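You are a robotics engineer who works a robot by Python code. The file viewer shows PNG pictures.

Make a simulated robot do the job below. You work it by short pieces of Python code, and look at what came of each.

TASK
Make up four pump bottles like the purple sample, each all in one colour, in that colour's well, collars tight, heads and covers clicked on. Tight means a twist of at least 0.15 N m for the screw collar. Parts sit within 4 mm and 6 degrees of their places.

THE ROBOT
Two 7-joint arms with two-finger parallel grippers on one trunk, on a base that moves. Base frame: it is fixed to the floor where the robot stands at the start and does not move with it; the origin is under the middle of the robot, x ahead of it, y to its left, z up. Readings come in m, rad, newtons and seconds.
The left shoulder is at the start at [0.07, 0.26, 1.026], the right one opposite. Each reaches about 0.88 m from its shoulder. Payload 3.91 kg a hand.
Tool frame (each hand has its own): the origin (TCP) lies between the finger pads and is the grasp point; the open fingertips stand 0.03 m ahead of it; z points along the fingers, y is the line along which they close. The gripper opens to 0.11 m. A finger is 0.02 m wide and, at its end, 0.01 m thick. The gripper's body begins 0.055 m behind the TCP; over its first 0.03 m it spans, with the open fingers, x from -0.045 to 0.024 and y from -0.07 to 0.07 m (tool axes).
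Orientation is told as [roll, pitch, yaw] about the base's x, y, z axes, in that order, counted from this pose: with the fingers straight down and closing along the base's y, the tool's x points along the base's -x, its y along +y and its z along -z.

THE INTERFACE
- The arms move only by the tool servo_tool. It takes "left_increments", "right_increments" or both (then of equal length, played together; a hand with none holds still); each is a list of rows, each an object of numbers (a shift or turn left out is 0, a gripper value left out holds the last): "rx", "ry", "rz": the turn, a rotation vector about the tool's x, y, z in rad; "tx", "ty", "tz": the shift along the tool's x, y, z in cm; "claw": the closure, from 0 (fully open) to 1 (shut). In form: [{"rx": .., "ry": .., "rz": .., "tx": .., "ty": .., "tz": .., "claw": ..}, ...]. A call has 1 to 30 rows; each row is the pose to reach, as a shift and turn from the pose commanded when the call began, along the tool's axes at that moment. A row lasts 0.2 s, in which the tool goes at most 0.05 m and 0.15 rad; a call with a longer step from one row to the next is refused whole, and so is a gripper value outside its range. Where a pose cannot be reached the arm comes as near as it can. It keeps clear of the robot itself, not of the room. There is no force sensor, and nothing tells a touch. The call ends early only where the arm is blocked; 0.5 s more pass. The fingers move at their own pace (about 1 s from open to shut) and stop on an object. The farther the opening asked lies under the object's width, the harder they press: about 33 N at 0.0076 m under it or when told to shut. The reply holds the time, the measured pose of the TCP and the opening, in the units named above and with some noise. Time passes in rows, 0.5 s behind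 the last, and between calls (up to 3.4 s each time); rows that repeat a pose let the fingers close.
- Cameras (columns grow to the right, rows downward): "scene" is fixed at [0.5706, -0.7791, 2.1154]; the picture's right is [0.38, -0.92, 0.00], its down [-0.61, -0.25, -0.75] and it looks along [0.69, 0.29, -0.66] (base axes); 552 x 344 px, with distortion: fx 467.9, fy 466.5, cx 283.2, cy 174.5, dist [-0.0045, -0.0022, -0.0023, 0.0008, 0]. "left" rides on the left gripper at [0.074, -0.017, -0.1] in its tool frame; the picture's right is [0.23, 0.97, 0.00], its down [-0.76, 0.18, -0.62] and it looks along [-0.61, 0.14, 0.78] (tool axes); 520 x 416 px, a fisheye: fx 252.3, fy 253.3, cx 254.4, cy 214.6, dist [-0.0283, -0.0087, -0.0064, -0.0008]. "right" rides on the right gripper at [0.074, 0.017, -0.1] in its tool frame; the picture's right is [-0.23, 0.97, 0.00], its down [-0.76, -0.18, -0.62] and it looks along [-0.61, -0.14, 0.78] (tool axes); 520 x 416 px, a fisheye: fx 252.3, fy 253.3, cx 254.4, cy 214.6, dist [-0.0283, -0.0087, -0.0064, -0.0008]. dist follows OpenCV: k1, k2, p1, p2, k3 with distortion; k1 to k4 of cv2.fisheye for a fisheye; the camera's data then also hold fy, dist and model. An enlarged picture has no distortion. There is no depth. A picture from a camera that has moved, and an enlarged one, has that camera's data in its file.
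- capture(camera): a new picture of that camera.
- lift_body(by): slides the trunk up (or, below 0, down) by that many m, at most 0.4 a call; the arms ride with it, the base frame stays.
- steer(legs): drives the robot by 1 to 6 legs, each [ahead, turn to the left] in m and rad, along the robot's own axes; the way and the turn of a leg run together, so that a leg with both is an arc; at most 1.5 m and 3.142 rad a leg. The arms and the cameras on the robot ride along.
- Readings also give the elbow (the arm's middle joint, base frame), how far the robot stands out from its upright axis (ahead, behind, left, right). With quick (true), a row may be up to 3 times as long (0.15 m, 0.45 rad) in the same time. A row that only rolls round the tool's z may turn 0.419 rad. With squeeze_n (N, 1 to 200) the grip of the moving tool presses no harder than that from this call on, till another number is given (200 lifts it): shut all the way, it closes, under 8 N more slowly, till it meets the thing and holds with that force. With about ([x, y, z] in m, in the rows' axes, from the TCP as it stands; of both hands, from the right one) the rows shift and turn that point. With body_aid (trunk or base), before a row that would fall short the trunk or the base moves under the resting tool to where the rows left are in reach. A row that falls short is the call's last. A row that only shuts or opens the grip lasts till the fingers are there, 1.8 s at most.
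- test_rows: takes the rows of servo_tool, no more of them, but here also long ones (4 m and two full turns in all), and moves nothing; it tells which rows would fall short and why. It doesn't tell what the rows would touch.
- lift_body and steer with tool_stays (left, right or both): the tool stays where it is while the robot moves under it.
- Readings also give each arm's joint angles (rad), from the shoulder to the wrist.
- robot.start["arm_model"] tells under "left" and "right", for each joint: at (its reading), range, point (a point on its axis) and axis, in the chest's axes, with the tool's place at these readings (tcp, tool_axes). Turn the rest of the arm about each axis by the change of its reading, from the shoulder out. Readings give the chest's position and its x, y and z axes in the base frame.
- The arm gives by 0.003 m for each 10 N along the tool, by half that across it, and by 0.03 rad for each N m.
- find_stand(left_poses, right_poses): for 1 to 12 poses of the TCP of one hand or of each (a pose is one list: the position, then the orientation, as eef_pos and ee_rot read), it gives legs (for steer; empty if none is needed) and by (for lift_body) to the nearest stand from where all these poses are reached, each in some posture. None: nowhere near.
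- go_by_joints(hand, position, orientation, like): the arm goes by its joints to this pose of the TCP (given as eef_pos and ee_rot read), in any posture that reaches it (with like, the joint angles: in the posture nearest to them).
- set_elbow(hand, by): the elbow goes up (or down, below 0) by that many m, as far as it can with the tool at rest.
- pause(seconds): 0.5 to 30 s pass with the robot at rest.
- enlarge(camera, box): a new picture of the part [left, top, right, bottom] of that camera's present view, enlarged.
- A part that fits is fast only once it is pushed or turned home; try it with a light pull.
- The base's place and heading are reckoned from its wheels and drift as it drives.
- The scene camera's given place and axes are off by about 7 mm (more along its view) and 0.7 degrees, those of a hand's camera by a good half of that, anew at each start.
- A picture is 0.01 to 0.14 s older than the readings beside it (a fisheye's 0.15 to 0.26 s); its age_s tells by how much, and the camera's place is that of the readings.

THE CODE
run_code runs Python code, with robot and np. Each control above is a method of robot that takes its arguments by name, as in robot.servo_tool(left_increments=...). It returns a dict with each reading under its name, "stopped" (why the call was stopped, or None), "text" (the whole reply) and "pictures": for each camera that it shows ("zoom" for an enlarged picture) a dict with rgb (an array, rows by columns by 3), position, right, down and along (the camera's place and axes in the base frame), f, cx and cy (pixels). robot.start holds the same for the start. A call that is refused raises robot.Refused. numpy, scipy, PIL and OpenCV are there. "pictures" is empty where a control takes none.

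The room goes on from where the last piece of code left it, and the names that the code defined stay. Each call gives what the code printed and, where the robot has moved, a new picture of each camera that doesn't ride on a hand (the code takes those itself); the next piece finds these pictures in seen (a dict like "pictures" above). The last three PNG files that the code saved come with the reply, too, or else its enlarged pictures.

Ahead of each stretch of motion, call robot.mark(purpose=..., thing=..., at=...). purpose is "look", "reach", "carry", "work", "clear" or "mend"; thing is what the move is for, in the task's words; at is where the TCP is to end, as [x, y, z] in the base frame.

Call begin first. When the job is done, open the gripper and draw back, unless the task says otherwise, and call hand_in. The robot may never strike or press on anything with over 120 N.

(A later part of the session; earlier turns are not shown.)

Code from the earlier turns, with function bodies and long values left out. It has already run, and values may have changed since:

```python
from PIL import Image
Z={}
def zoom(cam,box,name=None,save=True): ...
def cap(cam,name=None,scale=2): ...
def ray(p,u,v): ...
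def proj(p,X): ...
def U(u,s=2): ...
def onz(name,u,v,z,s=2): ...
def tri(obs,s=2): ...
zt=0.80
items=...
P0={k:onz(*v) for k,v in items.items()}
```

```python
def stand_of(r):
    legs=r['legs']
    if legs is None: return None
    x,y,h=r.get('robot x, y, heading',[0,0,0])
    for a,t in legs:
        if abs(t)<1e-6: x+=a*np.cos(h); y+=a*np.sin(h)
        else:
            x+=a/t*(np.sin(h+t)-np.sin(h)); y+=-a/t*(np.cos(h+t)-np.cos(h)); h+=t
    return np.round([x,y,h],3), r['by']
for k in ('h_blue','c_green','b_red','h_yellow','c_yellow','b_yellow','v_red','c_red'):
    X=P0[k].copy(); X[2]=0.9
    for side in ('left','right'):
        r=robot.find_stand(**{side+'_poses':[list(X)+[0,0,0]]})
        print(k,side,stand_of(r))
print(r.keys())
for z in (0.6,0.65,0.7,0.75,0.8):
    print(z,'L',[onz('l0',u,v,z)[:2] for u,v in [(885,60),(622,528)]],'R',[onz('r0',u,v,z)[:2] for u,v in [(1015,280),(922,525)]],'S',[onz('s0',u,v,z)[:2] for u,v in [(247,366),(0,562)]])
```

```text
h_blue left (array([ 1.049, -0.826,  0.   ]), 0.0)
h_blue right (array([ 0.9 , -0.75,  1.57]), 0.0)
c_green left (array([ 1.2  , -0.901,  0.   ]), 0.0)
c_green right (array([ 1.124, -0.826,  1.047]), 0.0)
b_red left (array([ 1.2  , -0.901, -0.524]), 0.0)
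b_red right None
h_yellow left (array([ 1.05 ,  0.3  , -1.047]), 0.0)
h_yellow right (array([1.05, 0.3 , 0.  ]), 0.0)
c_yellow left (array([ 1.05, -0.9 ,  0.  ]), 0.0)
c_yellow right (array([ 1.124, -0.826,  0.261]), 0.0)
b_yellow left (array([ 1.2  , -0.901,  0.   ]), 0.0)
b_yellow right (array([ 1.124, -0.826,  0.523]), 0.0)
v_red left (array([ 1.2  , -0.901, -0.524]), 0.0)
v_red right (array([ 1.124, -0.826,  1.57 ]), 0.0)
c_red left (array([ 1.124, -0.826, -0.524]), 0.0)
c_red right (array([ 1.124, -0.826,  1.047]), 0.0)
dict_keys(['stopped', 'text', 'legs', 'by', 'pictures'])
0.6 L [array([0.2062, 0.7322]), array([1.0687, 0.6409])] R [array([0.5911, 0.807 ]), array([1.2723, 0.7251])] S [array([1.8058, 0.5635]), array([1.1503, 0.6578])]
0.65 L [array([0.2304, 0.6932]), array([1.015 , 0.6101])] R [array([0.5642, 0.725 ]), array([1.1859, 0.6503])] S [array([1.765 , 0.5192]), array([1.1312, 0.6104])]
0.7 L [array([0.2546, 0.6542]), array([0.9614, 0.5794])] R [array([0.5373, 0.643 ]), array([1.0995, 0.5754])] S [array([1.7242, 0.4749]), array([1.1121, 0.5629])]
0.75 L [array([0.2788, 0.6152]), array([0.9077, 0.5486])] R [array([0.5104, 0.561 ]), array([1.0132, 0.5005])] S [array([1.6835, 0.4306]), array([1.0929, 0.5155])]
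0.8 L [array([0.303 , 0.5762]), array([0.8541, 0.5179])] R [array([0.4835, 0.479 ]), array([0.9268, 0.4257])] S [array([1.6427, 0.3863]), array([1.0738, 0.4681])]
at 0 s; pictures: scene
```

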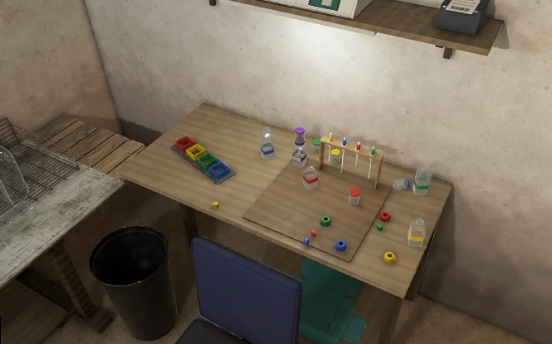

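```python
import time
from scipy.spatial.transform import Rotation as Rot
from scipy.optimize import least_squares, minimize
AM=robot.start['arm_model']
def rotm(a,t):
    a=np.asarray(a,float); a=a/np.linalg.norm(a); K=np.array([[0,-a[2],a[1]],[a[2],0,-a[0]],[-a[1],a[0],0]])
    return np.eye(3)+np.sin(t)*K+(1-np.cos(t))*K@K
_AM={s:{k:np.array(v) for k,v in AM[s].items()} for s in AM}
def fk(side,q,full=False):
    m=_AM[side]; R=np.eye(3); t=np.zeros(3); pts=[];axs=[]
    for i in range(7):
        p=m['point'][i]; a=m['axis'][i]
        pts.append(R@p+t); axs.append(R@a)
        Ri=rotm(a,q[i]-m['at'][i]); t=t+R@(p-Ri@p); R=R@Ri
    P=R@m['tcp']+t; T=R@m['tool_axes'].T
    return (P,T,np.array(pts),np.array(axs)) if full else (P,T)
for s in ('left','right'):
    q=np.array(AM[s]['at']); q0=np.zeros(7)
    P,T,pts,axs=fk(s,q0,True); print(s,P,'\n',T,'\n',np.hstack([pts,axs]))
    for e in (0.035,0.1,0.2,0.3,0.5,0.8,1.2,1.6,2.0,2.5):
        q0[3]=e; P,T,pts,axs=fk(s,q0,True); print(e,np.linalg.norm(pts[5]-pts[1]).round(4),end='; ')
    print()
# shelf
def onplane(name,u,v,p0,n):
    o,d=ray(Z[name],U(u),U(v)); return o+d*((np.array(p0)-o)@n)/(d@n)
a=np.radians(-6.4); eu=np.array([np.cos(a),np.sin(a),0]); ev=np.array([-np.sin(a),np.cos(a),0])
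w0=onz('sz',386,448,0); print('wall',w0,onz('sz',955,692,0))
S=onplane('s0',1006,42,w0,eu); print('shelf back right top',S, 'front right',onz('s0',978,100,S[2]), 'front left',onz('s0',470,0,S[2]))
```

```text
left [ 0.07   0.26  -0.878] 
 [[-1.      0.0002  0.0002]
 [ 0.0002  1.     -0.0001]
 [-0.0002 -0.0001 -1.    ]] 
 [[ 0.0698  0.1877  0.0001  0.     -1.      0.    ]
 [ 0.0698  0.2601  0.0001  1.      0.      0.0002]
 [ 0.0699  0.2601 -0.1134 -0.0002 -0.      1.    ]
 [ 0.1009  0.26   -0.3783 -0.0001 -1.      0.    ]
 [ 0.07    0.26   -0.6104  1.     -0.0001  0.0002]
 [ 0.07    0.2601 -0.688  -0.0002 -1.      0.0001]
 [ 0.07    0.26   -0.743  -0.0002  0.0001  1.    ]]
0.035 0.6891; 0.1 0.6903; 0.2 0.6909; 0.3 0.6897; 0.5 0.6822; 0.8 0.6585; 1.2 0.6042; 1.6 0.5262; 2.0 0.4279; 2.5 0.2835; 
right [ 0.0699 -0.2603 -0.8779] 
 [[-1.      0.0001  0.0003]
 [ 0.0001  1.     -0.    ]
 [-0.0003 -0.     -1.    ]] 
 [[ 0.0698 -0.1878  0.0001  0.     -1.      0.    ]
 [ 0.0698 -0.2602  0.0001 -1.      0.     -0.0002]
 [ 0.0697 -0.2602 -0.1134  0.0001  0.     -1.    ]
 [ 0.1008 -0.2603 -0.3783 -0.0001 -1.      0.    ]
 [ 0.0698 -0.2602 -0.6104 -1.0001  0.0001 -0.0002]
 [ 0.0698 -0.2601 -0.6879 -0.0002 -1.      0.0001]
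 [ 0.0699 -0.2602 -0.7429  0.0003 -0.     -1.    ]]
0.035 0.689; 0.1 0.6902; 0.2 0.6908; 0.3 0.6896; 0.5 0.6821; 0.8 0.6584; 1.2 0.604; 1.6 0.5261; 2.0 0.4278; 2.5 0.2833; 
wall [ 2.171  -0.8845  0.    ] [ 2.1    -1.4713  0.    ]
shelf back right top [ 2.1722 -0.8733  1.4948] front right [ 1.9449 -0.8478  1.4948] front left [ 2.0038 -0.0034  1.4948]
at 0 s; pictures: none, as the robot has not moved
```

```python
import os
def zq(cam,box,name):
    p=robot.enlarge(camera=cam, box=box)['pictures']['zoom']; Z[name]=p; return p
def show(name,crop=None,scale=2,out=None,grid=None,pts=None,gain=1.0):
    from PIL import ImageDraw
    a=Z[name]['rgb']
    if gain!=1.0: a=np.clip(a.astype(float)*gain,0,255).astype(np.uint8)
    im=Image.fromarray(a)
    if crop is None: crop=[0,0,im.width,im.height]
    im=im.crop(crop); im=im.resize((int(im.width*scale),int(im.height*scale)),Image.BICUBIC)
    d=ImageDraw.Draw(im)
    if pts is not None:
        for X in pts:
            X=np.atleast_2d(X); uv=(proj(Z[name],X)-crop[:2]+0.5)*scale-0.5
            if len(uv)==1: d.ellipse([uv[0,0]-2,uv[0,1]-2,uv[0,0]+2,uv[0,1]+2],outline=(255,0,255))
            else: d.line([tuple(x) for x in uv],fill=(255,0,255),width=1)
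    if out: im.save(out+'.png')
    return im
S0={}
for k,X in P0.items():
    u,v=proj(Z['s0'],X+np.array([0,0,0.06 if k[0] in 'bs' else (-0.02 if k[0]=='p' else -0.01)]))
    u=int(round(u));v=int(round(v))
    zq('scene',[u-46,v-29,u+46,v+29],'S_'+k)
print(Z['S_sample']['rgb'].shape,Z['S_sample']['f'])
show('S_sample',scale=2,out='t1'); show('S_p_blue',scale=2,out='t2'); show('S_c_green',crop=[176,100,376,250],scale=5,out='t3')
```

```text
(347, 552, 3) 2790.6
at 0 s; pictures: t1.png, t2.png, t3.png
```

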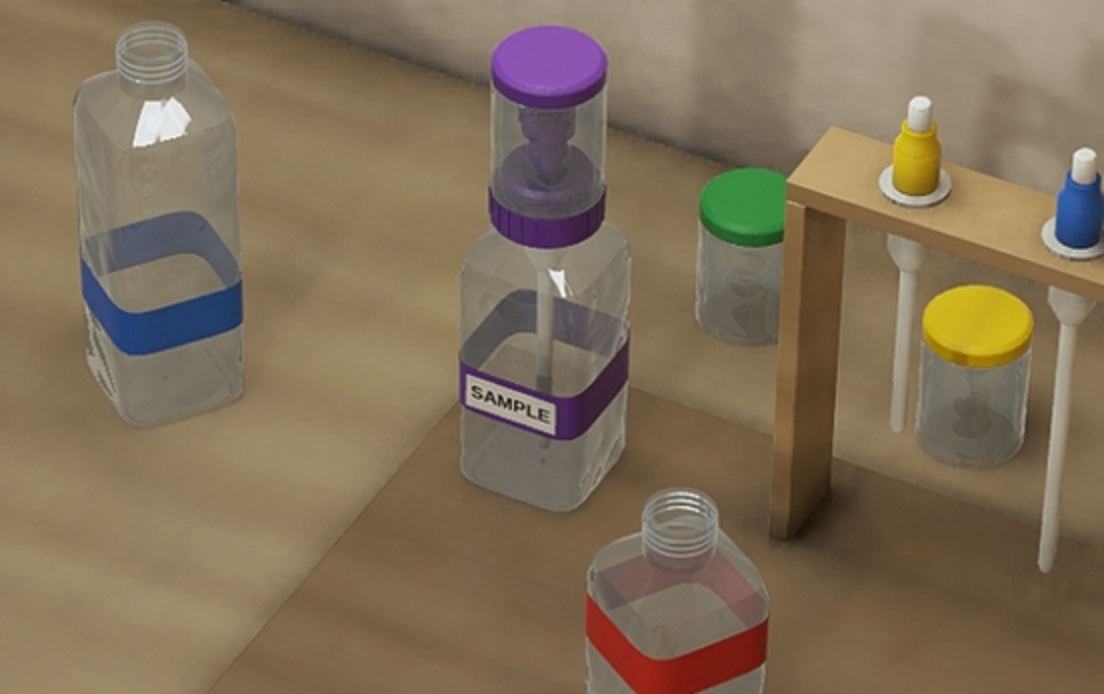

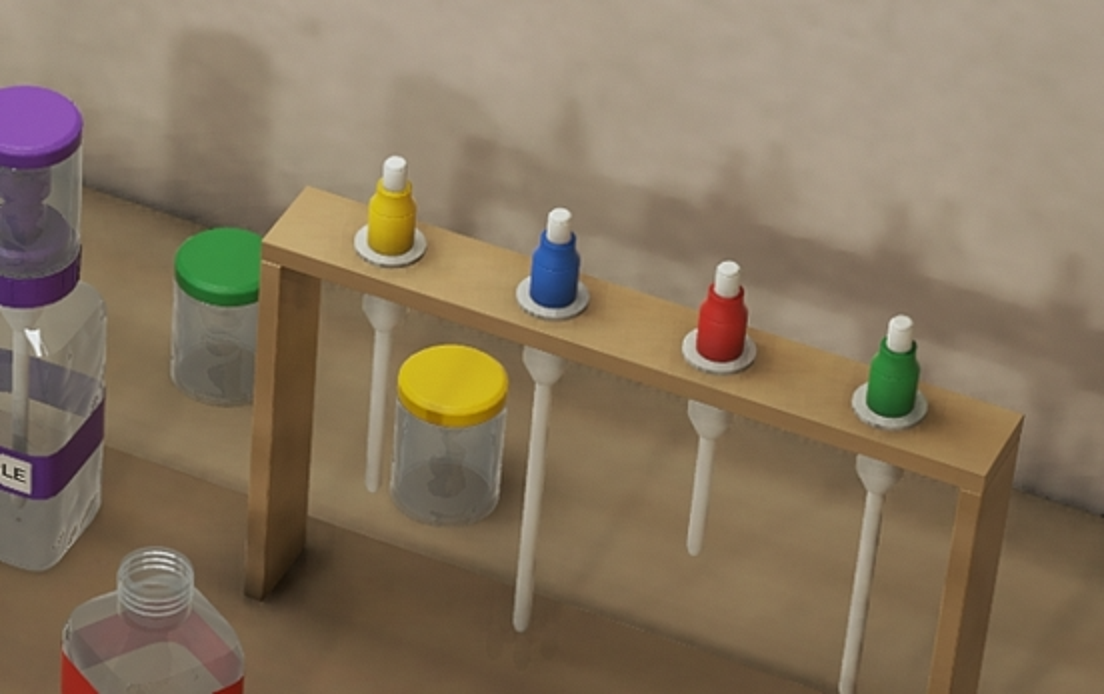

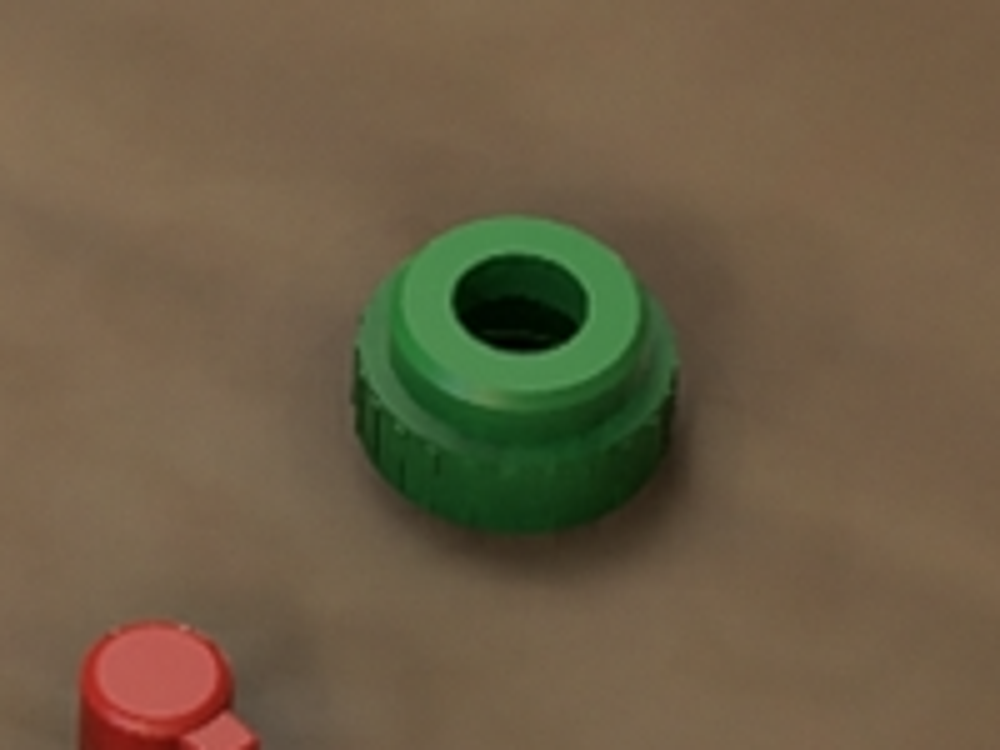

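```python
def hz(name,u,v,xy,s=2,crop=(0,0)):
    o,d=ray(Z[name],U(u,s)+crop[0],U(v,s)+crop[1]); t=((np.array(xy[:2])-o[:2])@d[:2])/(d[:2]@d[:2]); return o+t*d
def mpp(name,X,s=2): return ((X-Z[name]['position'])@Z[name]['along'])/Z[name]['f']/s
def circ(c,r,n=48,ax=None):
    t=np.linspace(0,2*np.pi,n+1); c=np.asarray(c,float)
    if ax is None: e1,e2=np.array([1.,0,0]),np.array([0,1.,0])
    else:
        ax=np.asarray(ax,float)/np.linalg.norm(ax); e1=np.cross(ax,[0.3,0.5,0.81]); e1/=np.linalg.norm(e1); e2=np.cross(ax,e1)
    return c+r*(np.outer(np.cos(t),e1)+np.outer(np.sin(t),e2))
def rsq(c,w,yaw,r=0.008):
    pts=[]
    for k in range(4):
        a0=yaw+k*np.pi/2; cc=np.sqrt(2)*(w/2-r)*np.array([np.cos(a0+np.pi/4),np.sin(a0+np.pi/4),0])
        for t in np.linspace(0,np.pi/2,6): pts.append(np.array(c)+cc+r*np.array([np.cos(a0+t),np.sin(a0+t),0]))
    pts.append(pts[0]); return np.array(pts)
up=np.array([0,0,1.])
# bottles: bottom centre dot and neck top centre
B={}
for k,n,(u0,v0),(u1,v1),z0 in [('blue','S_sample',(166,371),(152,45),0.80),('sample','S_sample',(543,459),(549,60),0.808),('red','b',(259,520),(265,380),0.808),('yellow','e',(673,414),(729,204),0.80),('green','f',(602,513),(697,135),0.80)]:
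    b=onz(n,u0,v0,z0+0.002); t=hz(n,u1,v1,b); B[k]=(b,t); print(k,b,t,t[2]-z0)
X=B['sample'][1]; print('cover dia',116*mpp('S_sample',X),'neck',70*mpp('S_sample',B['blue'][1]))
X=P0['c_green']; m=mpp('S_c_green',X,5); print('collar',324*m,252*m,137*m)
c=onz('S_c_green',(520+176*5),(302+100*5),0.835,s=5); print(c, hz('S_c_green',516,420,c,5,(176,100)), hz('S_c_green',517,372,c,5,(176,100)))
rb=onz('S_p_blue',262,598,0.808); rt=hz('S_p_blue',280,250,rb); print('rack',rb,rt)
for k,(f,t,b) in {'y':((390,243),(395,163),(373,490)),'b':((552,295),(560,215),(521,630)),'r':((718,349),(728,268),(694,553)),'g':((889,404),(900,322),None)}.items():
    F=onz('S_p_blue',*f,rt[2]+0.002); print(k,F,hz('S_p_blue',*t,F)[2]-F[2], None if b is None else hz('S_p_blue',*b,F)[2]-F[2])
m=mpp('S_p_blue',F); print('flange',74*m,'body',48*m,'neck',35*m,'stem',24*m,'tube',17*m)
X=P0['h_yellow']; m=mpp('g',X); print('head',111*m, hz('g',468,383,X)-X)
X=P0['v_yellow']; print('cover h',hz('a',955,493,X)-X)
```

```text
blue [ 2.0326 -0.0988  0.802 ] [ 2.0319 -0.0973  0.951 ] 0.15103267524659914
sample [ 2.0299 -0.2499  0.81  ] [ 2.0292 -0.248   0.9882] 0.18023155857270923
red [ 1.9235 -0.3385  0.81  ] [ 1.9233 -0.338   0.8979] 0.08989987084071172
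yellow [ 1.7833 -0.7941  0.802 ] [ 1.7833 -0.7929  0.9152] 0.11520466683533837
green [ 2.06   -0.7621  0.802 ] [ 2.06   -0.7608  0.9337] 0.1337005604414323
cover dia 0.039666902309692637 neck 0.02481152145146565
collar 0.040646777685052295 0.03161416042170734 0.017187063403864705
[ 1.7389 -0.4668  0.835 ] [ 1.7391 -0.4676  0.8134] [ 1.739  -0.4672  0.8222]
rack [ 2.0243 -0.3456  0.808 ] [ 2.0237 -0.3437  0.9642]
y [ 2.0392 -0.3777  0.9662] 0.03359710425134588 -0.10900747567337965
b [ 2.0326 -0.4369  0.9662] 0.03349488043069471 -0.14930877511719998
r [ 2.0256 -0.4964  0.9662] 0.03376595505761415 -0.08874150768280975
g [ 2.0189 -0.5561  0.9662] 0.033967643850595364 None
flange 0.024266968609662324 body 0.01574073639545664 neck 0.011477620288353802 stem 0.00787036819772832 tube 0.005574844140057561
head 0.018850307774737177 [-0.0001  0.0001 -0.019 ]
cover h [ 0.0003 -0.001  -0.0496]
at 0 s; pictures: none, as the robot has not moved
```

```python
C0=np.array([1.553,-0.803,0]); TA=np.radians(-6.4)
def W(u,v,z=0): return C0+u*eu+v*ev+np.array([0,0,z])
def TF(X): d=np.asarray(X)-C0; return np.array([d@eu,d@ev,X[2]])
def yaw_of(n,p1,p2,z):
    d=onz(n,*p2,z)-onz(n,*p1,z); return np.degrees(np.arctan2(d[1],d[0]))%90
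print('yaw blue',yaw_of('S_sample',(150,313),(225,292),0.865),yaw_of('S_sample',(82,262),(113,303),0.865))
print('yaw red',yaw_of('S_sample',(675,658),(755,628),0.868),yaw_of('S_sample',(590,600),(645,652),0.868))
print('yaw yellow',yaw_of('e',(660,366),(750,370),0.86))
print('yaw green',yaw_of('f',(600,429),(720,424),0.86))
print('yaw wells',yaw_of('c',(566,459),(669,533),0.835),yaw_of('c',(675,531),(790,463),0.835))
print('well outer',np.linalg.norm(onz('c',566,459,.835)-onz('c',669,537,.835)),np.linalg.norm(onz('c',675,534,.835)-onz('c',797,464,.835)),hz('c',672,590,onz('c',672,537,.835)))
print('board',[TF(onz('s0',u,v,.808)) for u,v in [(486,433),(699,521),(785,376),(580,318)]])
for k,n,yw in [('blue','S_sample',None)]: pass
def Rz(a): return rotm([0,0,1],a)
RD=np.diag([-1.,1,-1])
def Rtool(yaw,pitch=0.):
    # yaw: direction the hand 'faces' (camera is on the opposite side); pitch: fingers swung from straight down toward that direction
    return Rz(yaw)@rotm([0,1,0],-pitch)@RD
def R_of(rpy): return Rot.from_euler('xyz',rpy).as_matrix()@RD
def rpy_of(R): return Rot.from_matrix(R@RD.T).as_euler('xyz')
def rv(R): return Rot.from_matrix(R).as_rotvec()
def ik(side,P,R,base,zc,q0,wq=0.002,margin=0.04):
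    m=_AM[side]; Rb=Rz(base[2]); Pc=Rb.T@(np.array(P)-[base[0],base[1],zc]); Rc=Rb.T@R
    lo=m['range'][:,0]+margin; hi=m['range'][:,1]-margin
    q0=np.clip(q0,lo+1e-4,hi-1e-4)
    def f(q):
        p,T=fk(side,q); return np.r_[p-Pc,0.2*rv(T@Rc.T),wq*(q-q0)]
    s=least_squares(f,q0,bounds=(lo,hi),max_nfev=60)
    p,T,pts,_=fk(side,s.x,True)
    return s.x,np.linalg.norm(s.fun[:6]),Rb@pts[3]+[base[0],base[1],zc]
qL=np.array(AM['left']['at']); qR=np.array(AM['right']['at'])
Bw=W(-0.30,-0.05); base=[Bw[0],Bw[1],TA+np.radians(-25)]
def tryik(name,side,P,yawT,pitch,base,zc,q0):
    best=None
    for q7 in (-2.2,0,2.2):
        q=q0.copy(); q[6]=q7
        r=ik(side,P,Rtool(TA+np.radians(yawT),np.radians(pitch)),base,zc,q)
        if best is None or r[1]<best[1]-1e-4: best=r
    print(f'{name:12s} err {best[1]:.4f} q',np.round(best[0],2),'elbow',np.round(TF(best[2]),2))
    return best[0]
for zc in (1.15,1.25):
    print('zc',zc)
    for k,z in [('p_yellow',1.0),('p_yellow',1.13),('p_blue',1.17),('c_yellow',0.832),('c_blue',0.84),('h_blue',0.84),('c_red',0.832),('h_yellow',0.832),('v_red',0.86),('b_red',0.88),('b_green',0.92)]:
        X=P0[k].copy(); X[2]=z; tryik(k,'left',X,10,0,base,zc,qL)
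    tryik('S hi','left',W(0.33,0.05,1.14),10,0,base,zc,qL)
    tryik('S lo','left',W(0.33,0.05,0.91),10,0,base,zc,qL)
    tryik('hold','right',W(0.33,0.05,0.86),35,90,base,zc,qR)
    tryik('grab y','right',W(0.228,0.033,0.865),30,90,base,zc,qR)
```

```text
yaw blue 46.90231553811961 49.20797597576791
yaw red 51.11511261919239 56.28900310973539
yaw yellow 19.11294527916047
yaw green 25.948605736518772
yaw wells 68.19345369885407 67.07635485297807
well outer 0.06015005965865819 0.05590757934541781 [1.8062 0.025  0.8098]
board [array([0.0297, 0.6479, 0.808 ]), array([0.0306, 0.2077, 0.808 ]), array([0.4602, 0.1992, 0.808 ]), array([0.4226, 0.6548, 0.808 ])]
zc 1.15
p_yellow     err 0.0228 q [ 2.11  1.04 -2.53  0.58 -1.43  0.52  1.66] elbow [0.18 0.36 1.24]
p_yellow     err 0.0777 q [ 2.43  1.04 -2.53  0.67 -1.43  0.35  1.7 ] elbow [0.15 0.38 1.29]
p_blue       err 0.0872 q [ 2.54  1.01 -2.53  0.87 -1.43  0.37  1.91] elbow [0.14 0.38 1.31]
c_yellow     err 0.0191 q [ 1.95  0.65 -2.53  2.47 -0.85 -0.25 -2.55] elbow [0.24 0.22 1.24]
c_blue       err 0.0330 q [-0.77  2.37 -0.58  2.47 -0.04 -0.25  2.84] elbow [0.17 0.32 1.32]
h_blue       err 0.0017 q [ 0.87  2.07 -1.57  2.47 -0.91 -0.25  2.49] elbow [-0.09  0.52  1.25]
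c_red        err 0.0007 q [ 1.51  1.14 -1.68  1.93 -1.43 -0.08  2.96] elbow [0.18 0.38 1.13]
h_yellow     err 0.0001 q [ 1.71  1.77 -2.53  0.32 -1.21  0.75  0.89] elbow [-0.02  0.52  1.12]
v_red        err 0.0001 q [ 2.2   1.33 -2.47  1.79 -1.27  0.08  2.59] elbow [0.12 0.44 1.19]
b_red        err 0.0021 q [ 2.33  1.46 -2.53  1.11 -1.43  0.16  1.81] elbow [0.09 0.47 1.17]
b_green      err 0.0002 q [ 1.7   0.34 -2.49  0.37 -1.33  0.85  2.26] elbow [0.25 0.1  1.17]
S hi         err 0.0001 q [ 2.46  0.57 -2.32  1.55 -1.43  0.72  2.94] elbow [0.16 0.23 1.39]
S lo         err 0.0127 q [ 2.15  0.61 -2.53  1.82 -0.9   0.29 -2.96] elbow [0.21 0.22 1.3 ]
hold         err 0.0069 q [ 0.85 -0.36 -1.56  0.91  0.32 -0.1   0.88] elbow [-0.04 -0.28  0.92]
grab y       err 0.0001 q [ 0.44 -0.23 -1.27  1.43  0.29 -0.3   0.28] elbow [-0.15 -0.28  0.83]
zc 1.25
p_yellow     err 0.0050 q [ 1.72  0.96 -2.53  0.35 -1.3   0.8   1.65] elbow [0.21 0.33 1.26]
p_yellow     err 0.0349 q [ 2.21  1.06 -2.53  0.64 -1.43  0.46  1.69] elbow [0.17 0.37 1.35]
p_blue       err 0.0454 q [ 2.36  1.04 -2.53  0.88 -1.43  0.41  1.91] elbow [0.16 0.38 1.38]
c_yellow     err 0.0001 q [ 1.57  0.69 -2.41  2.35 -0.9  -0.55 -2.64] elbow [0.24 0.23 1.23]
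c_blue       err 0.0002 q [ 1.65  1.43 -2.53  2.43 -0.89 -0.61  2.95] elbow [0.1  0.46 1.23]
h_blue       err 0.0001 q [ 1.84  2.11 -2.35  2.28 -1.23 -0.45  2.33] elbow [-0.13  0.53  1.18]
c_red        err 0.0001 q [ 1.61  1.01 -2.24  1.8  -0.94 -0.12  2.93] elbow [0.21 0.34 1.24]
h_yellow     err 0.0190 q [ 2.1   1.93 -2.53  0.43 -1.13  0.3   0.85] elbow [-0.05  0.52  1.17]
v_red        err 0.0001 q [ 1.81  1.27 -2.4   1.69 -0.97  0.01  2.57] elbow [0.14 0.42 1.26]
b_red        err 0.0001 q [ 1.84  1.41 -2.44  1.11 -1.04  0.29  1.94] elbow [0.1  0.46 1.25]
b_green      err 0.0001 q [ 1.61  0.41 -2.53  0.58 -0.96  0.77  2.59] elbow [0.25 0.13 1.24]
S hi         err 0.0141 q [ 2.2   0.69 -2.14  1.62 -1.43  0.5   2.96] elbow [0.2  0.25 1.42]
S lo         err 0.0034 q [ 1.44  0.8  -1.62  1.59 -1.43 -0.08  2.96] elbow [0.24 0.26 1.21]
hold         err 0.0369 q [ 0.71 -0.36 -1.51  0.75  0.28  0.08  0.77] elbow [-0.07 -0.26  0.99]
grab y       err 0.0001 q [ 0.29 -0.29 -1.11  1.11  0.17  0.04  0.15] elbow [-0.18 -0.24  0.91]
at 0 s; pictures: none, as the robot has not moved
```

```python
def ikf(side,Pc,Rc,q,iters=60,margin=0.05,qpref=None,kn=0.0):
    m=_AM[side]; lo=m['range'][:,0]+margin; hi=m['range'][:,1]-margin
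    q=np.clip(q,lo,hi)
    for it in range(iters):
        p,T,pts,axs=fk(side,q,True)
        e=np.r_[Pc-p,0.25*rv(Rc@T.T)]
        if np.linalg.norm(e)<5e-5 and (qpref is None or it>8): break
        J=np.vstack([np.cross(axs,p-pts).T,0.25*axs.T])
        free=np.ones(7)
        for _ in range(3):
            Jf=J*free; Ji=Jf.T@np.linalg.inv(Jf@Jf.T+(1e-5+0.02*e@e)*np.eye(6))
            dq=Ji@e
            if qpref is not None and it<8: dq=dq+kn*(np.diag(free)-Ji@Jf)@(qpref-q)
            bad=((q<=lo+1e-9)&(dq<0))|((q>=hi-1e-9)&(dq>0))
            if not bad.any(): break
            free=free*(~bad)
        s=np.abs(dq).max(); 
        if s>0.4: dq*=0.4/s
        q=np.clip(q+dq,lo,hi)
    p,T,pts,axs=fk(side,q,True)
    return q,np.linalg.norm(np.r_[Pc-p,0.25*rv(Rc@T.T)]),pts
def ikw(side,P,R,base,zc,q,**k):
    Rb=Rz(base[2]); o=np.array([base[0],base[1],zc])
    q,e,pts=ikf(side,Rb.T@(np.array(P)-o),Rb.T@R,np.array(q,float),**k)
    return q,e,pts@Rb.T+o
rng=np.random.default_rng(0)
def allik(side,P,R,base,zc,n=30):
    m=_AM[side]; out=[]
    for i in range(n):
        q=rng.uniform(m['range'][:,0],m['range'][:,1])*0.8
        q,e,pts=ikw(side,P,R,base,zc,q)
        if e<5e-4: out.append((q,pts))
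    return out
def marg(side,q):
    m=_AM[side]; return np.minimum(q-m['range'][:,0],m['range'][:,1]-q)[[0,1,2,4,5]].min()
t0=time.time()
for zc in (1.25,):
    for k,z in [('p_yellow',1.0),('p_blue',1.17),('c_yellow',0.832),('c_blue',0.84),('c_red',0.832),('h_yellow',0.832),('v_red',0.86),('b_green',0.92)]:
        X=P0[k].copy(); X[2]=z; o=allik('left',X,Rtool(TA+0.2),base,zc)
        o.sort(key=lambda r:r[0][2])
        print(k,len(o))
        for q,pts in o[::max(1,len(o)//4)]: print('    ',np.round(q,2),np.round(TF(pts[3]),2))
print(time.time()-t0)
```

```text
p_yellow 15
     [-1.06  2.2  -0.15  0.87 -0.47  0.95  2.46] [0.19 0.35 1.33]
     [-1.1   2.17  0.    0.81 -0.68  0.93  2.29] [0.19 0.35 1.32]
     [ 1.03  0.86  0.08  0.55  1.08 -1.95 -1.22] [0.2  0.32 1.15]
     [ 1.19  1.03  0.41  0.22 -1.22 -1.65  0.78] [0.18 0.38 1.21]
     [ 1.76  0.94  2.4   0.43  1.16  0.93 -2.46] [0.19 0.36 1.27]
p_blue 9
     [-0.69  2.48 -0.58  1.07 -0.13  1.16  2.82] [0.16 0.29 1.46]
     [-0.72  2.41 -0.29  0.96 -0.75  1.13  2.35] [0.17 0.3  1.44]
     [-0.82  2.38 -0.09  0.78 -1.13  1.1   2.03] [0.18 0.3  1.41]
     [ 2.2   0.77  2.21  0.58  1.35  1.14 -2.26] [0.19 0.32 1.38]
     [2.44 0.65 2.51 1.07 0.01 1.16 2.91] [0.16 0.29 1.46]
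c_yellow 4
     [ 1.62  0.64 -2.52  2.35 -0.8  -0.55 -2.62] [0.25 0.21 1.24]
     [ 1.57  0.69 -2.4   2.35 -0.91 -0.55 -2.61] [0.24 0.23 1.23]
     [ 1.39  0.8  -2.1   2.35 -1.16 -0.54 -2.6 ] [0.23 0.27 1.18]
     [ 1.62 -0.35  2.5   2.35  0.8  -0.55 -2.68] [ 0.15 -0.1   1.24]
c_blue 2
     [ 1.32  0.19  2.15  2.44  1.42 -0.56  2.68] [0.23 0.1  1.14]
     [ 1.32  0.19  2.15  2.44  1.42 -0.56  2.68] [0.23 0.1  1.14]
c_red 7
     [ 1.4   1.07 -1.91  1.78 -1.11 -0.18  2.9 ] [0.19 0.36 1.21]
     [ 1.32  1.08 -1.78  1.78 -1.17 -0.2   2.88] [0.19 0.36 1.19]
     [ 1.06  1.08 -1.38  1.75 -1.35 -0.28  2.82] [0.17 0.37 1.15]
     [ 0.97  1.07 -1.24  1.74 -1.41 -0.31  2.81] [0.17 0.37 1.14]
     [ 1.31 -0.2   1.76  1.75  1.37 -0.29 -2.48] [ 0.18 -0.04  1.15]
     [ 1.32 -0.2   1.77  1.75  1.37 -0.29 -2.48] [ 0.18 -0.04  1.15]
     [ 1.58 -0.08  2.2   1.8   0.95 -0.12 -2.61] [ 0.22 -0.01  1.24]
h_yellow 22
     [ 2.91  2.23 -1.28  0.66  0.12 -1.59 -1.23] [-0.04  0.47  1.05]
     [ 2.9   1.96 -1.04  0.11  0.76 -1.2  -1.86] [-0.01  0.5   1.14]
     [-0.97  1.32 -0.18  0.45 -0.65  0.86  1.42] [-0.03  0.51  1.17]
     [-0.62  1.1   1.98  0.13 -0.76 -1.21 -0.39] [-0.07  0.51  1.14]
     [ 2.63  1.86  2.5   0.17 -0.77  0.99  1.28] [-0.01  0.5   1.13]
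v_red 11
     [ 1.18  1.34 -1.53  1.65 -1.23 -0.11  2.49] [0.12 0.44 1.21]
     [ 0.72  1.3  -0.91  1.61 -1.41 -0.21  2.43] [0.11 0.44 1.17]
     [ 0.71  1.3  -0.9   1.61 -1.41 -0.21  2.43] [0.11 0.44 1.17]
     [-1.07  2.36 -0.24  1.75 -0.12  0.17  2.95] [0.21 0.3  1.35]
     [-1.1   2.    0.3   1.72 -0.72  0.08  2.7 ] [0.16 0.4  1.3 ]
     [ 1.37  0.16  1.78  1.61  1.4  -0.2  -2.71] [0.24 0.08 1.17]
b_green 16
     [ 1.52  0.33 -2.45  0.31 -1.14  0.82  2.4 ] [0.25 0.1  1.21]
     [ 1.06  0.26 -0.03  0.62  0.91 -1.77 -0.47] [0.22 0.1  1.1 ]
     [ 1.1   0.38  0.3   0.5  -1.04 -1.69  1.2 ] [0.23 0.15 1.12]
     [ 1.53  0.33  2.47  0.35  1.12  0.8  -1.83] [0.25 0.14 1.21]
15.442657947540283
at 0 s; pictures: none, as the robot has not moved
```

```python
def ikm(side,P,R,base,zc,q0,free7=True,wq=0.0):
    """posture with the best joint margins near q0"""
    m=_AM[side]; Rb=Rz(base[2]); o=np.array([base[0],base[1],zc]); Pc=Rb.T@(np.array(P)-o); Rc=Rb.T@R
    lo=m['range'][:,0].copy(); hi=m['range'][:,1].copy(); lo[3]=0.2
    if free7: lo[6]=-9; hi[6]=9
    def f(q):
        p,T=fk(side,q); d=np.minimum(q-lo,hi-q)
        return np.r_[300*(p-Pc),75*rv(T@Rc.T),np.exp(-4*d),wq*(q-q0)]
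    def jac(q):
        p,T,pts,axs=fk(side,q,True); d=np.minimum(q-lo,hi-q); sg=np.where(q-lo<hi-q,1,-1)
        return np.vstack([300*np.cross(axs,p-pts).T,75*axs.T,np.diag(-4*sg*np.exp(-4*d)),wq*np.eye(7)])
    q0=np.array(q0,float)
    if free7:
        p,T=fk(side,q0); e=rv(T.T@Rc); 
        x=T.T@Rc[:,0]; q0[6]-=np.arctan2(x[1],x[0])
    s=least_squares(f,q0,jac=jac,max_nfev=150,method='lm')
    q=s.x; p,T,pts,_=fk(side,q,True); d=np.minimum(q-lo,hi-q)
    return q,d.min()-np.linalg.norm(s.fun[:6])/10,pts@Rb.T+o
qE=np.array([1.6,1.0,-2.0,1.4,-1.1,0.1,0.0]); qH=np.array([0.5,0.2,-1.0,1.3,0.2,0.0,0.0])
def T3(k,z): X=P0[k].copy(); X[2]=z; return X
def tasks(S):
    return [('pY',T3('p_yellow',1.0),35,25),('pYup',T3('p_yellow',1.12),35,25),('pBup',T3('p_blue',1.16),30,25),
    ('cY',T3('c_yellow',.832),0,0),('cB',T3('c_blue',.84),0,0),('cR',T3('c_red',.832),0,0),('hB',T3('h_blue',.84),0,0),('hY',T3('h_yellow',.832),0,0),
    ('vR',T3('v_red',.86),0,0),('bR',T3('b_red',.87),0,0),('bG',T3('b_green',.9),32,25),('bB',T3('b_blue',.91),54,50),('vB',T3('v_blue',.83),0,0),
    ('Shi',W(*S,1.13),-60,25),('Slo',W(*S,.91),0,0),('Smid',W(*S,1.06),0,0)]
t0=time.time()
S=(0.22,0.04)
print(' '*12,*[f'{t[0]:>5s}' for t in tasks(S)],' hold')
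for h in (-15,-25,-35):
  for zc in (1.15,1.25,1.33,1.41):
    base=[Bw[0],Bw[1],TA+np.radians(h)]
    row=[ikm('left',P,Rtool(TA+np.radians(y),np.radians(p)),base,zc,qE)[1] for n,P,y,p in tasks(S)]
    row.append(ikm('right',W(*S,0.86),Rtool(TA+np.radians(30),np.radians(85)),base,zc,qH)[1])
    print(f'{h:4d} {zc:6.2f} ',*[f'{x:5.2f}' for x in row])
print(time.time()-t0)
```

```text
pY  pYup  pBup    cY    cB    cR    hB    hY    vR    bR    bG    bB    vB   Shi   Slo  Smid  hold
 -15   1.15   0.22  0.08  0.06  0.09 -0.09  0.35  0.05  0.75  0.26  0.19  0.30  0.42 -0.19  0.37  0.39  0.36  0.35
 -15   1.25   0.37  0.20  0.16  0.29  0.15  0.43  0.24  0.57  0.40  0.38  0.39  0.07 -0.49  0.26  0.41  0.39  0.31
 -15   1.33   0.50  0.31  0.25  0.44  0.37  0.51  0.44 -0.23  0.51  0.53  0.06 -0.80 -1.15  0.25  0.43  0.39  0.22
 -15   1.41   0.65  0.44  0.36  0.54  0.63  0.59  0.68 -1.18  0.61  0.22 -0.84 -1.90 -2.10  0.31  0.48  0.41 -0.15
 -25   1.15   0.08 -0.06 -0.08 -0.07 -0.12  0.29  0.04  0.36  0.13  0.02  0.28 -0.14  0.30  0.22  0.32  0.28  0.21
 -25   1.25   0.29  0.05  0.00  0.16  0.08  0.43  0.23 -0.62  0.37  0.36  0.37 -0.45  0.23  0.10  0.37  0.30  0.17
 -25   1.33   0.50  0.19  0.11  0.39  0.31  0.54  0.42 -1.45  0.54  0.59  0.47 -0.54 -0.22  0.09  0.42  0.34  0.04
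 -25   1.41   0.69  0.39  0.28  0.59  0.56  0.65  0.66 -2.30  0.68  0.43  0.24 -1.66 -1.17  0.16  0.49  0.37 -0.86
 -35   1.15   0.51  0.35 -0.37 -0.22 -0.14  0.17  0.08 -0.18  0.59  0.62  0.23  0.60  0.29  0.08  0.15  0.16  0.07
 -35   1.25   0.66  0.48 -0.51  0.05  0.07  0.43  0.26 -0.98  0.69  0.82  0.35  0.28  0.44 -0.05  0.27  0.14  0.02
 -35   1.33   0.81  0.60  0.52  0.30  0.29  0.60  0.08 -1.78  0.65  0.81  0.47 -0.82  0.34 -0.06  0.41  0.18 -0.19
 -35   1.41   0.83  0.73  0.65  0.57  0.54  0.74 -0.04 -1.84  0.82  0.54  0.60 -1.93 -0.36  0.02  0.52  0.29 -1.53
11.985687494277954
at 0 s; pictures: none, as the robot has not moved
```

```python
zq('left',[110,130,190,210],'Lf1'); zq('left',[305,165,385,245],'Lf2')
zq('right',[130,165,210,245],'Rf1'); zq('right',[330,130,410,210],'Rf2')
# nominal mounts in tool frame
def mount(side):
    s=1 if side=='left' else -1
    p=Z['l0' if side=='left' else 'r0']
    return np.array([0.074,-0.017*s,-0.1])
for k,side in (('l0','left'),('r0','right')):
    p=Z[k]; R=R_of(robot.start[side+'_ee_rot']); print(R.T@np.array([p['right'],p['down'],p['along']]).T, R.T@(p['position']-robot.start[side+'_eef_pos']))
a=show('Lf1',scale=1.5);b=show('Lf2',scale=1.5); im=Image.new('RGB',(a.width*2,a.height)); im.paste(a,(0,0)); im.paste(b,(a.width,0)); im.save('t1.png'); print(a.size)
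a=show('Rf1',scale=1.5);b=show('Rf2',scale=1.5); im=Image.new('RGB',(a.width*2,a.height)); im.paste(a,(0,0)); im.paste(b,(a.width,0)); im.save('t2.png')
print({k:v for k,v in Z['Lf1'].items() if k!='rgb'})
```

```text
[[ 0.2287 -0.7619 -0.6059]
 [ 0.9734  0.1777  0.144 ]
 [-0.0021 -0.6228  0.7824]] [ 0.0722 -0.0171 -0.0999]
[[-0.2275 -0.7624 -0.6057]
 [ 0.9738 -0.1784 -0.1413]
 [-0.0004 -0.6219  0.7831]] [ 0.0728  0.0183 -0.1021]
(780, 780)
{'position': array([0.4743, 0.3003, 1.1539]), 'right': array([-0.2297,  0.9732,  0.0011]), 'down': array([0.7617, 0.1791, 0.6226]), 'along': array([ 0.6058,  0.1438, -0.7825]), 'f': 1218.6, 'cx': 838.5, 'cy': 515.9, 'age_s': 0.226}
at 0 s; pictures: t1.png, t2.png
```

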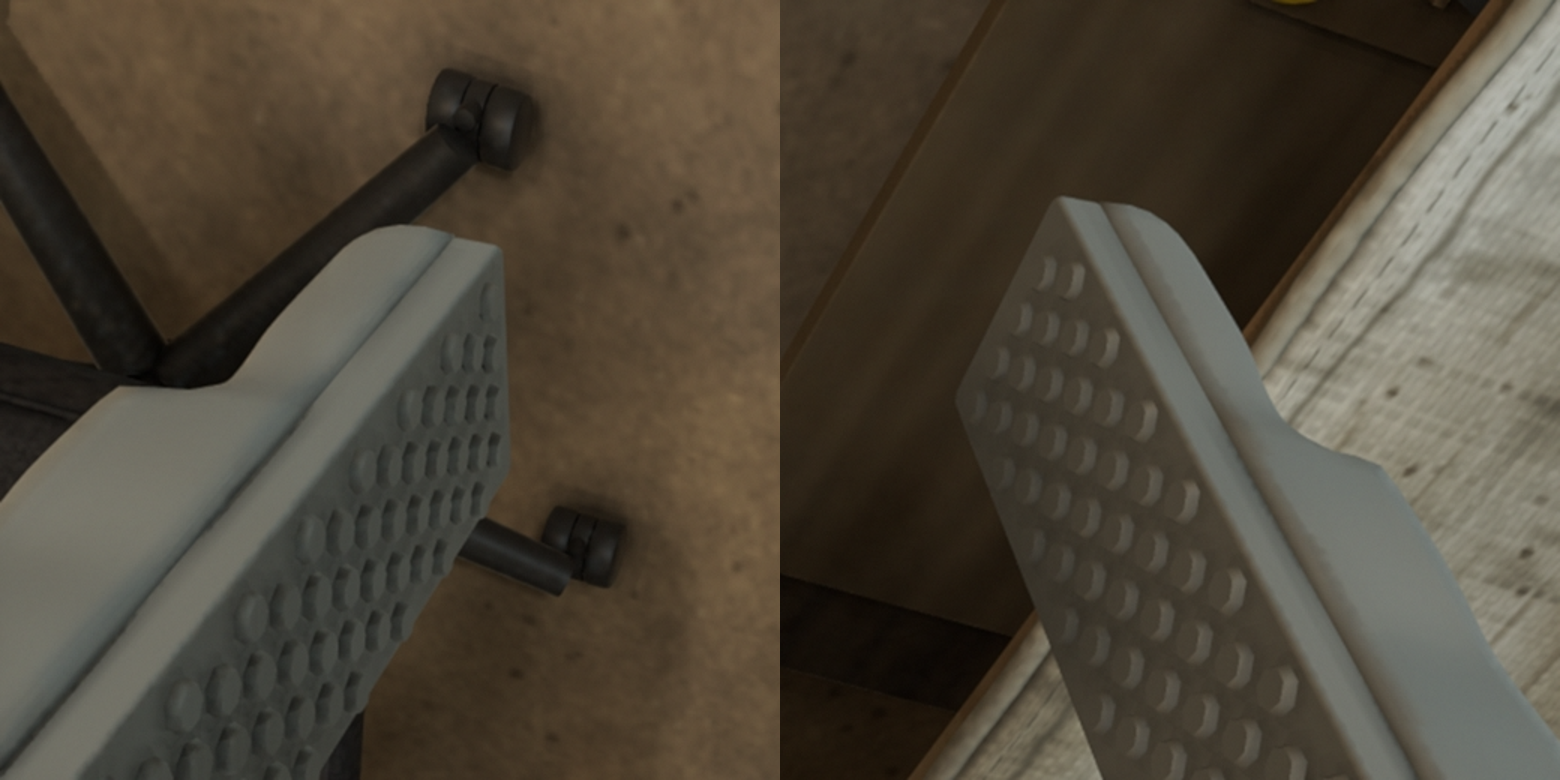

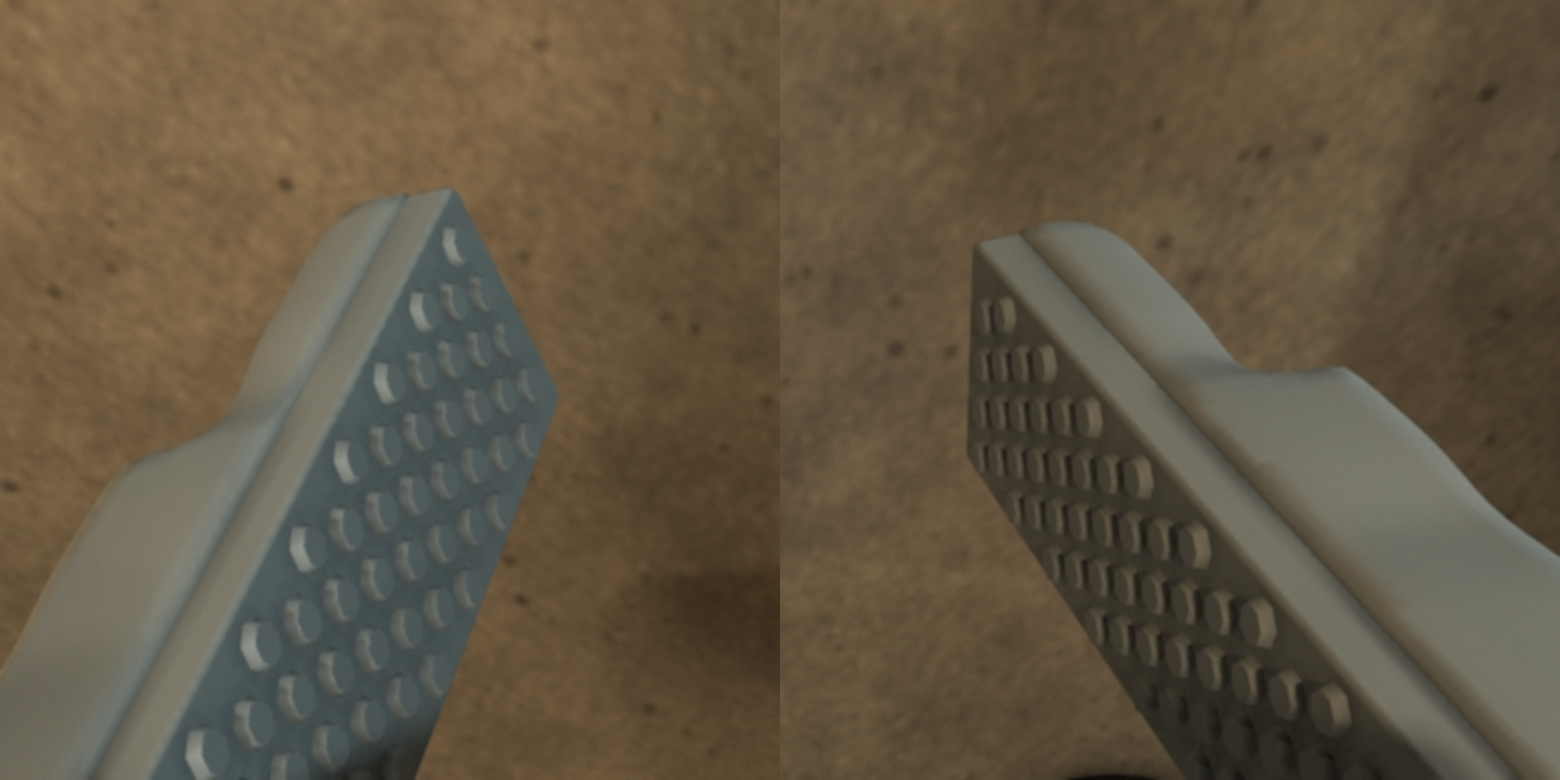

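```python
# ---- hand camera mounts
def mk_mount(s):
    r=np.array([0.228*s,0.9737,0]); r/=np.linalg.norm(r)
    a=np.array([-0.6058,0.1419*s,0.7828]); a-=r*(a@r); a/=np.linalg.norm(a)
    return np.array([0.074,-0.017*s,-0.1]),np.array([r,np.cross(a,r),a]).T
NOM={'left':mk_mount(1),'right':mk_mount(-1)}
CAL={'left':np.zeros(6),'right':np.zeros(6)}
def mount_of(side,c=None):
    c=CAL[side] if c is None else c; t,R=NOM[side]
    return t+c[:3],Rot.from_rotvec(c[3:]).as_matrix()@R
def toolcam(p,side,c=None):
    t,R=mount_of(side,c); q=dict(p); q.update(position=t,right=R[:,0],down=R[:,1],along=R[:,2]); return q
FOBS={'left':[('Lf1',503,248,(0.01,-0.055,0.03)),('Lf1',511,468,(-0.01,-0.055,0.03)),('Lf2',281,195,(0.01,0.055,0.03)),('Lf2',176,402,(-0.01,0.055,0.03))],
'right':[('Rf1',454,188,(0.01,-0.055,0.03)),('Rf1',559,398,(-0.01,-0.055,0.03)),('Rf2',194,245,(0.01,0.055,0.03)),('Rf2',187,453,(-0.01,0.055,0.03))]}
for side in FOBS:
    def f(c): return np.r_[np.concatenate([proj(toolcam(Z[n],side,c),X)-[U(u,1.5),U(v,1.5)] for n,u,v,X in FOBS[side]])/2.0,c[:3]/0.004,c[3:]/0.006]
    print(side,np.round(f(np.zeros(6))[:8]*2,1)); s=least_squares(f,np.zeros(6),x_scale=0.003); CAL[side]=s.x; print(s.x,np.round(s.fun[:8]*2,1))
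LAST=dict(robot.start); LOG=[]
def upd(r):
    global LAST
    if 'left_eef_pos' in r: LAST=r; LOG.append({k:v for k,v in r.items() if k not in('pictures','text')})
    if r.get('stopped'): print('STOPPED:',r['stopped'])
    return r
def meas(side): return np.array(LAST[side+'_eef_pos']),R_of(LAST[side+'_ee_rot'])
def status():
    b=LAST['robot x, y, heading']; print('t',LAST['t'],'base',b,'table frame',TF(np.array([b[0],b[1],0]))[:2],round(np.degrees(b[2]-TA),1),'chest z',LAST['chest position'][2])
    for s in ('left','right'): print(s,np.array(LAST[s+'_eef_pos']),np.array(LAST[s+'_ee_rot']),'w',LAST[s+'_width'],'q',np.round(LAST[s+'_joint angles'],2),'elb',np.round(TF(LAST[s+'_elbow']),2))
def sim_legs(legs,st):
    x,y,h=st; out=[]
    for a,t in legs:
        for i in range(20):
            x+=a/20*np.cos(h+t/40); y+=a/20*np.sin(h+t/40); h+=t/20; out.append((x,y,h))
    return np.array(out)
legs=[[0.22,-1.0],[0.60,0.0],[0.46,0.95]]
o=sim_legs(legs,(0,0,0)); print(o[19::20]); 
for w in [(0.915,-0.37),(1.18,-0.5),(0.41,-1.15)]: print(np.hypot(o[:,0]-w[0],o[:,1]-w[1]).min())
robot.mark(purpose='reach',thing='the parts on the table, round the chair',at=[1.5,-0.55,1.05])
r=upd(robot.steer(legs=legs)); print(r['text'])
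cap('left','l1'); cap('right','r1');
```

```text
left [38.2  0.1 33.4  8.4 37.3 15.5 31.7 18.1]
[ 0.0008  0.0041 -0.0006 -0.0059 -0.0041  0.01  ] [ 0.6 -4.6  0.8  3.8  0.  -1.1 -1.3  2.5]
right [-47.3  16.5 -40.1  20.2 -46.5  13.7 -42.4  21.2]
[-0.     -0.0054 -0.0005  0.0004 -0.0046 -0.0003] [-1.4 -2.6  2.7  2.5 -0.7 -4.2 -0.6  5. ]
[[ 0.1851 -0.1011 -1.    ]
 [ 0.5093 -0.606  -1.    ]
 [ 0.8926 -0.828  -0.05  ]]
0.45857978250205905
0.43611824395464194
0.4675796694942759
t: 9.3
left_eef_pos: [1.43, -0.5993, 1.0535]
left_ee_rot: [-0.001, -0.002, -0.077]
left_width: 0.1101
left_joint angles: [2.466, 0.417, -2.332, 1.393, -1.464, 0.831, 2.271]
left_elbow: [1.1989, -0.5069, 1.2928]
right_eef_pos: [1.2051, -1.0506, 1.0716]
right_ee_rot: [0.0, -0.001, -0.074]
right_width: 0.1097
right_joint angles: [2.461, 0.442, -1.559, 2.108, -1.461, 0.892, -2.986]
right_elbow: [1.1246, -1.2905, 1.302]
trunk travel left (down, up): [-0.536, 0.404]
robot x, y, heading: [0.863, -0.8749, -0.073]
stands out: [0.601, 0.284, 0.476, 0.453]
chest position: [0.8605, -0.8751, 1.0259]
chest axes: [[0.9971, -0.0756, 0.0001], [0.0756, 0.9971, 0.0001], [-0.0001, -0.0001, 1.0]]
at 9 s; pictures: scene, l1.png, r1.png
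```

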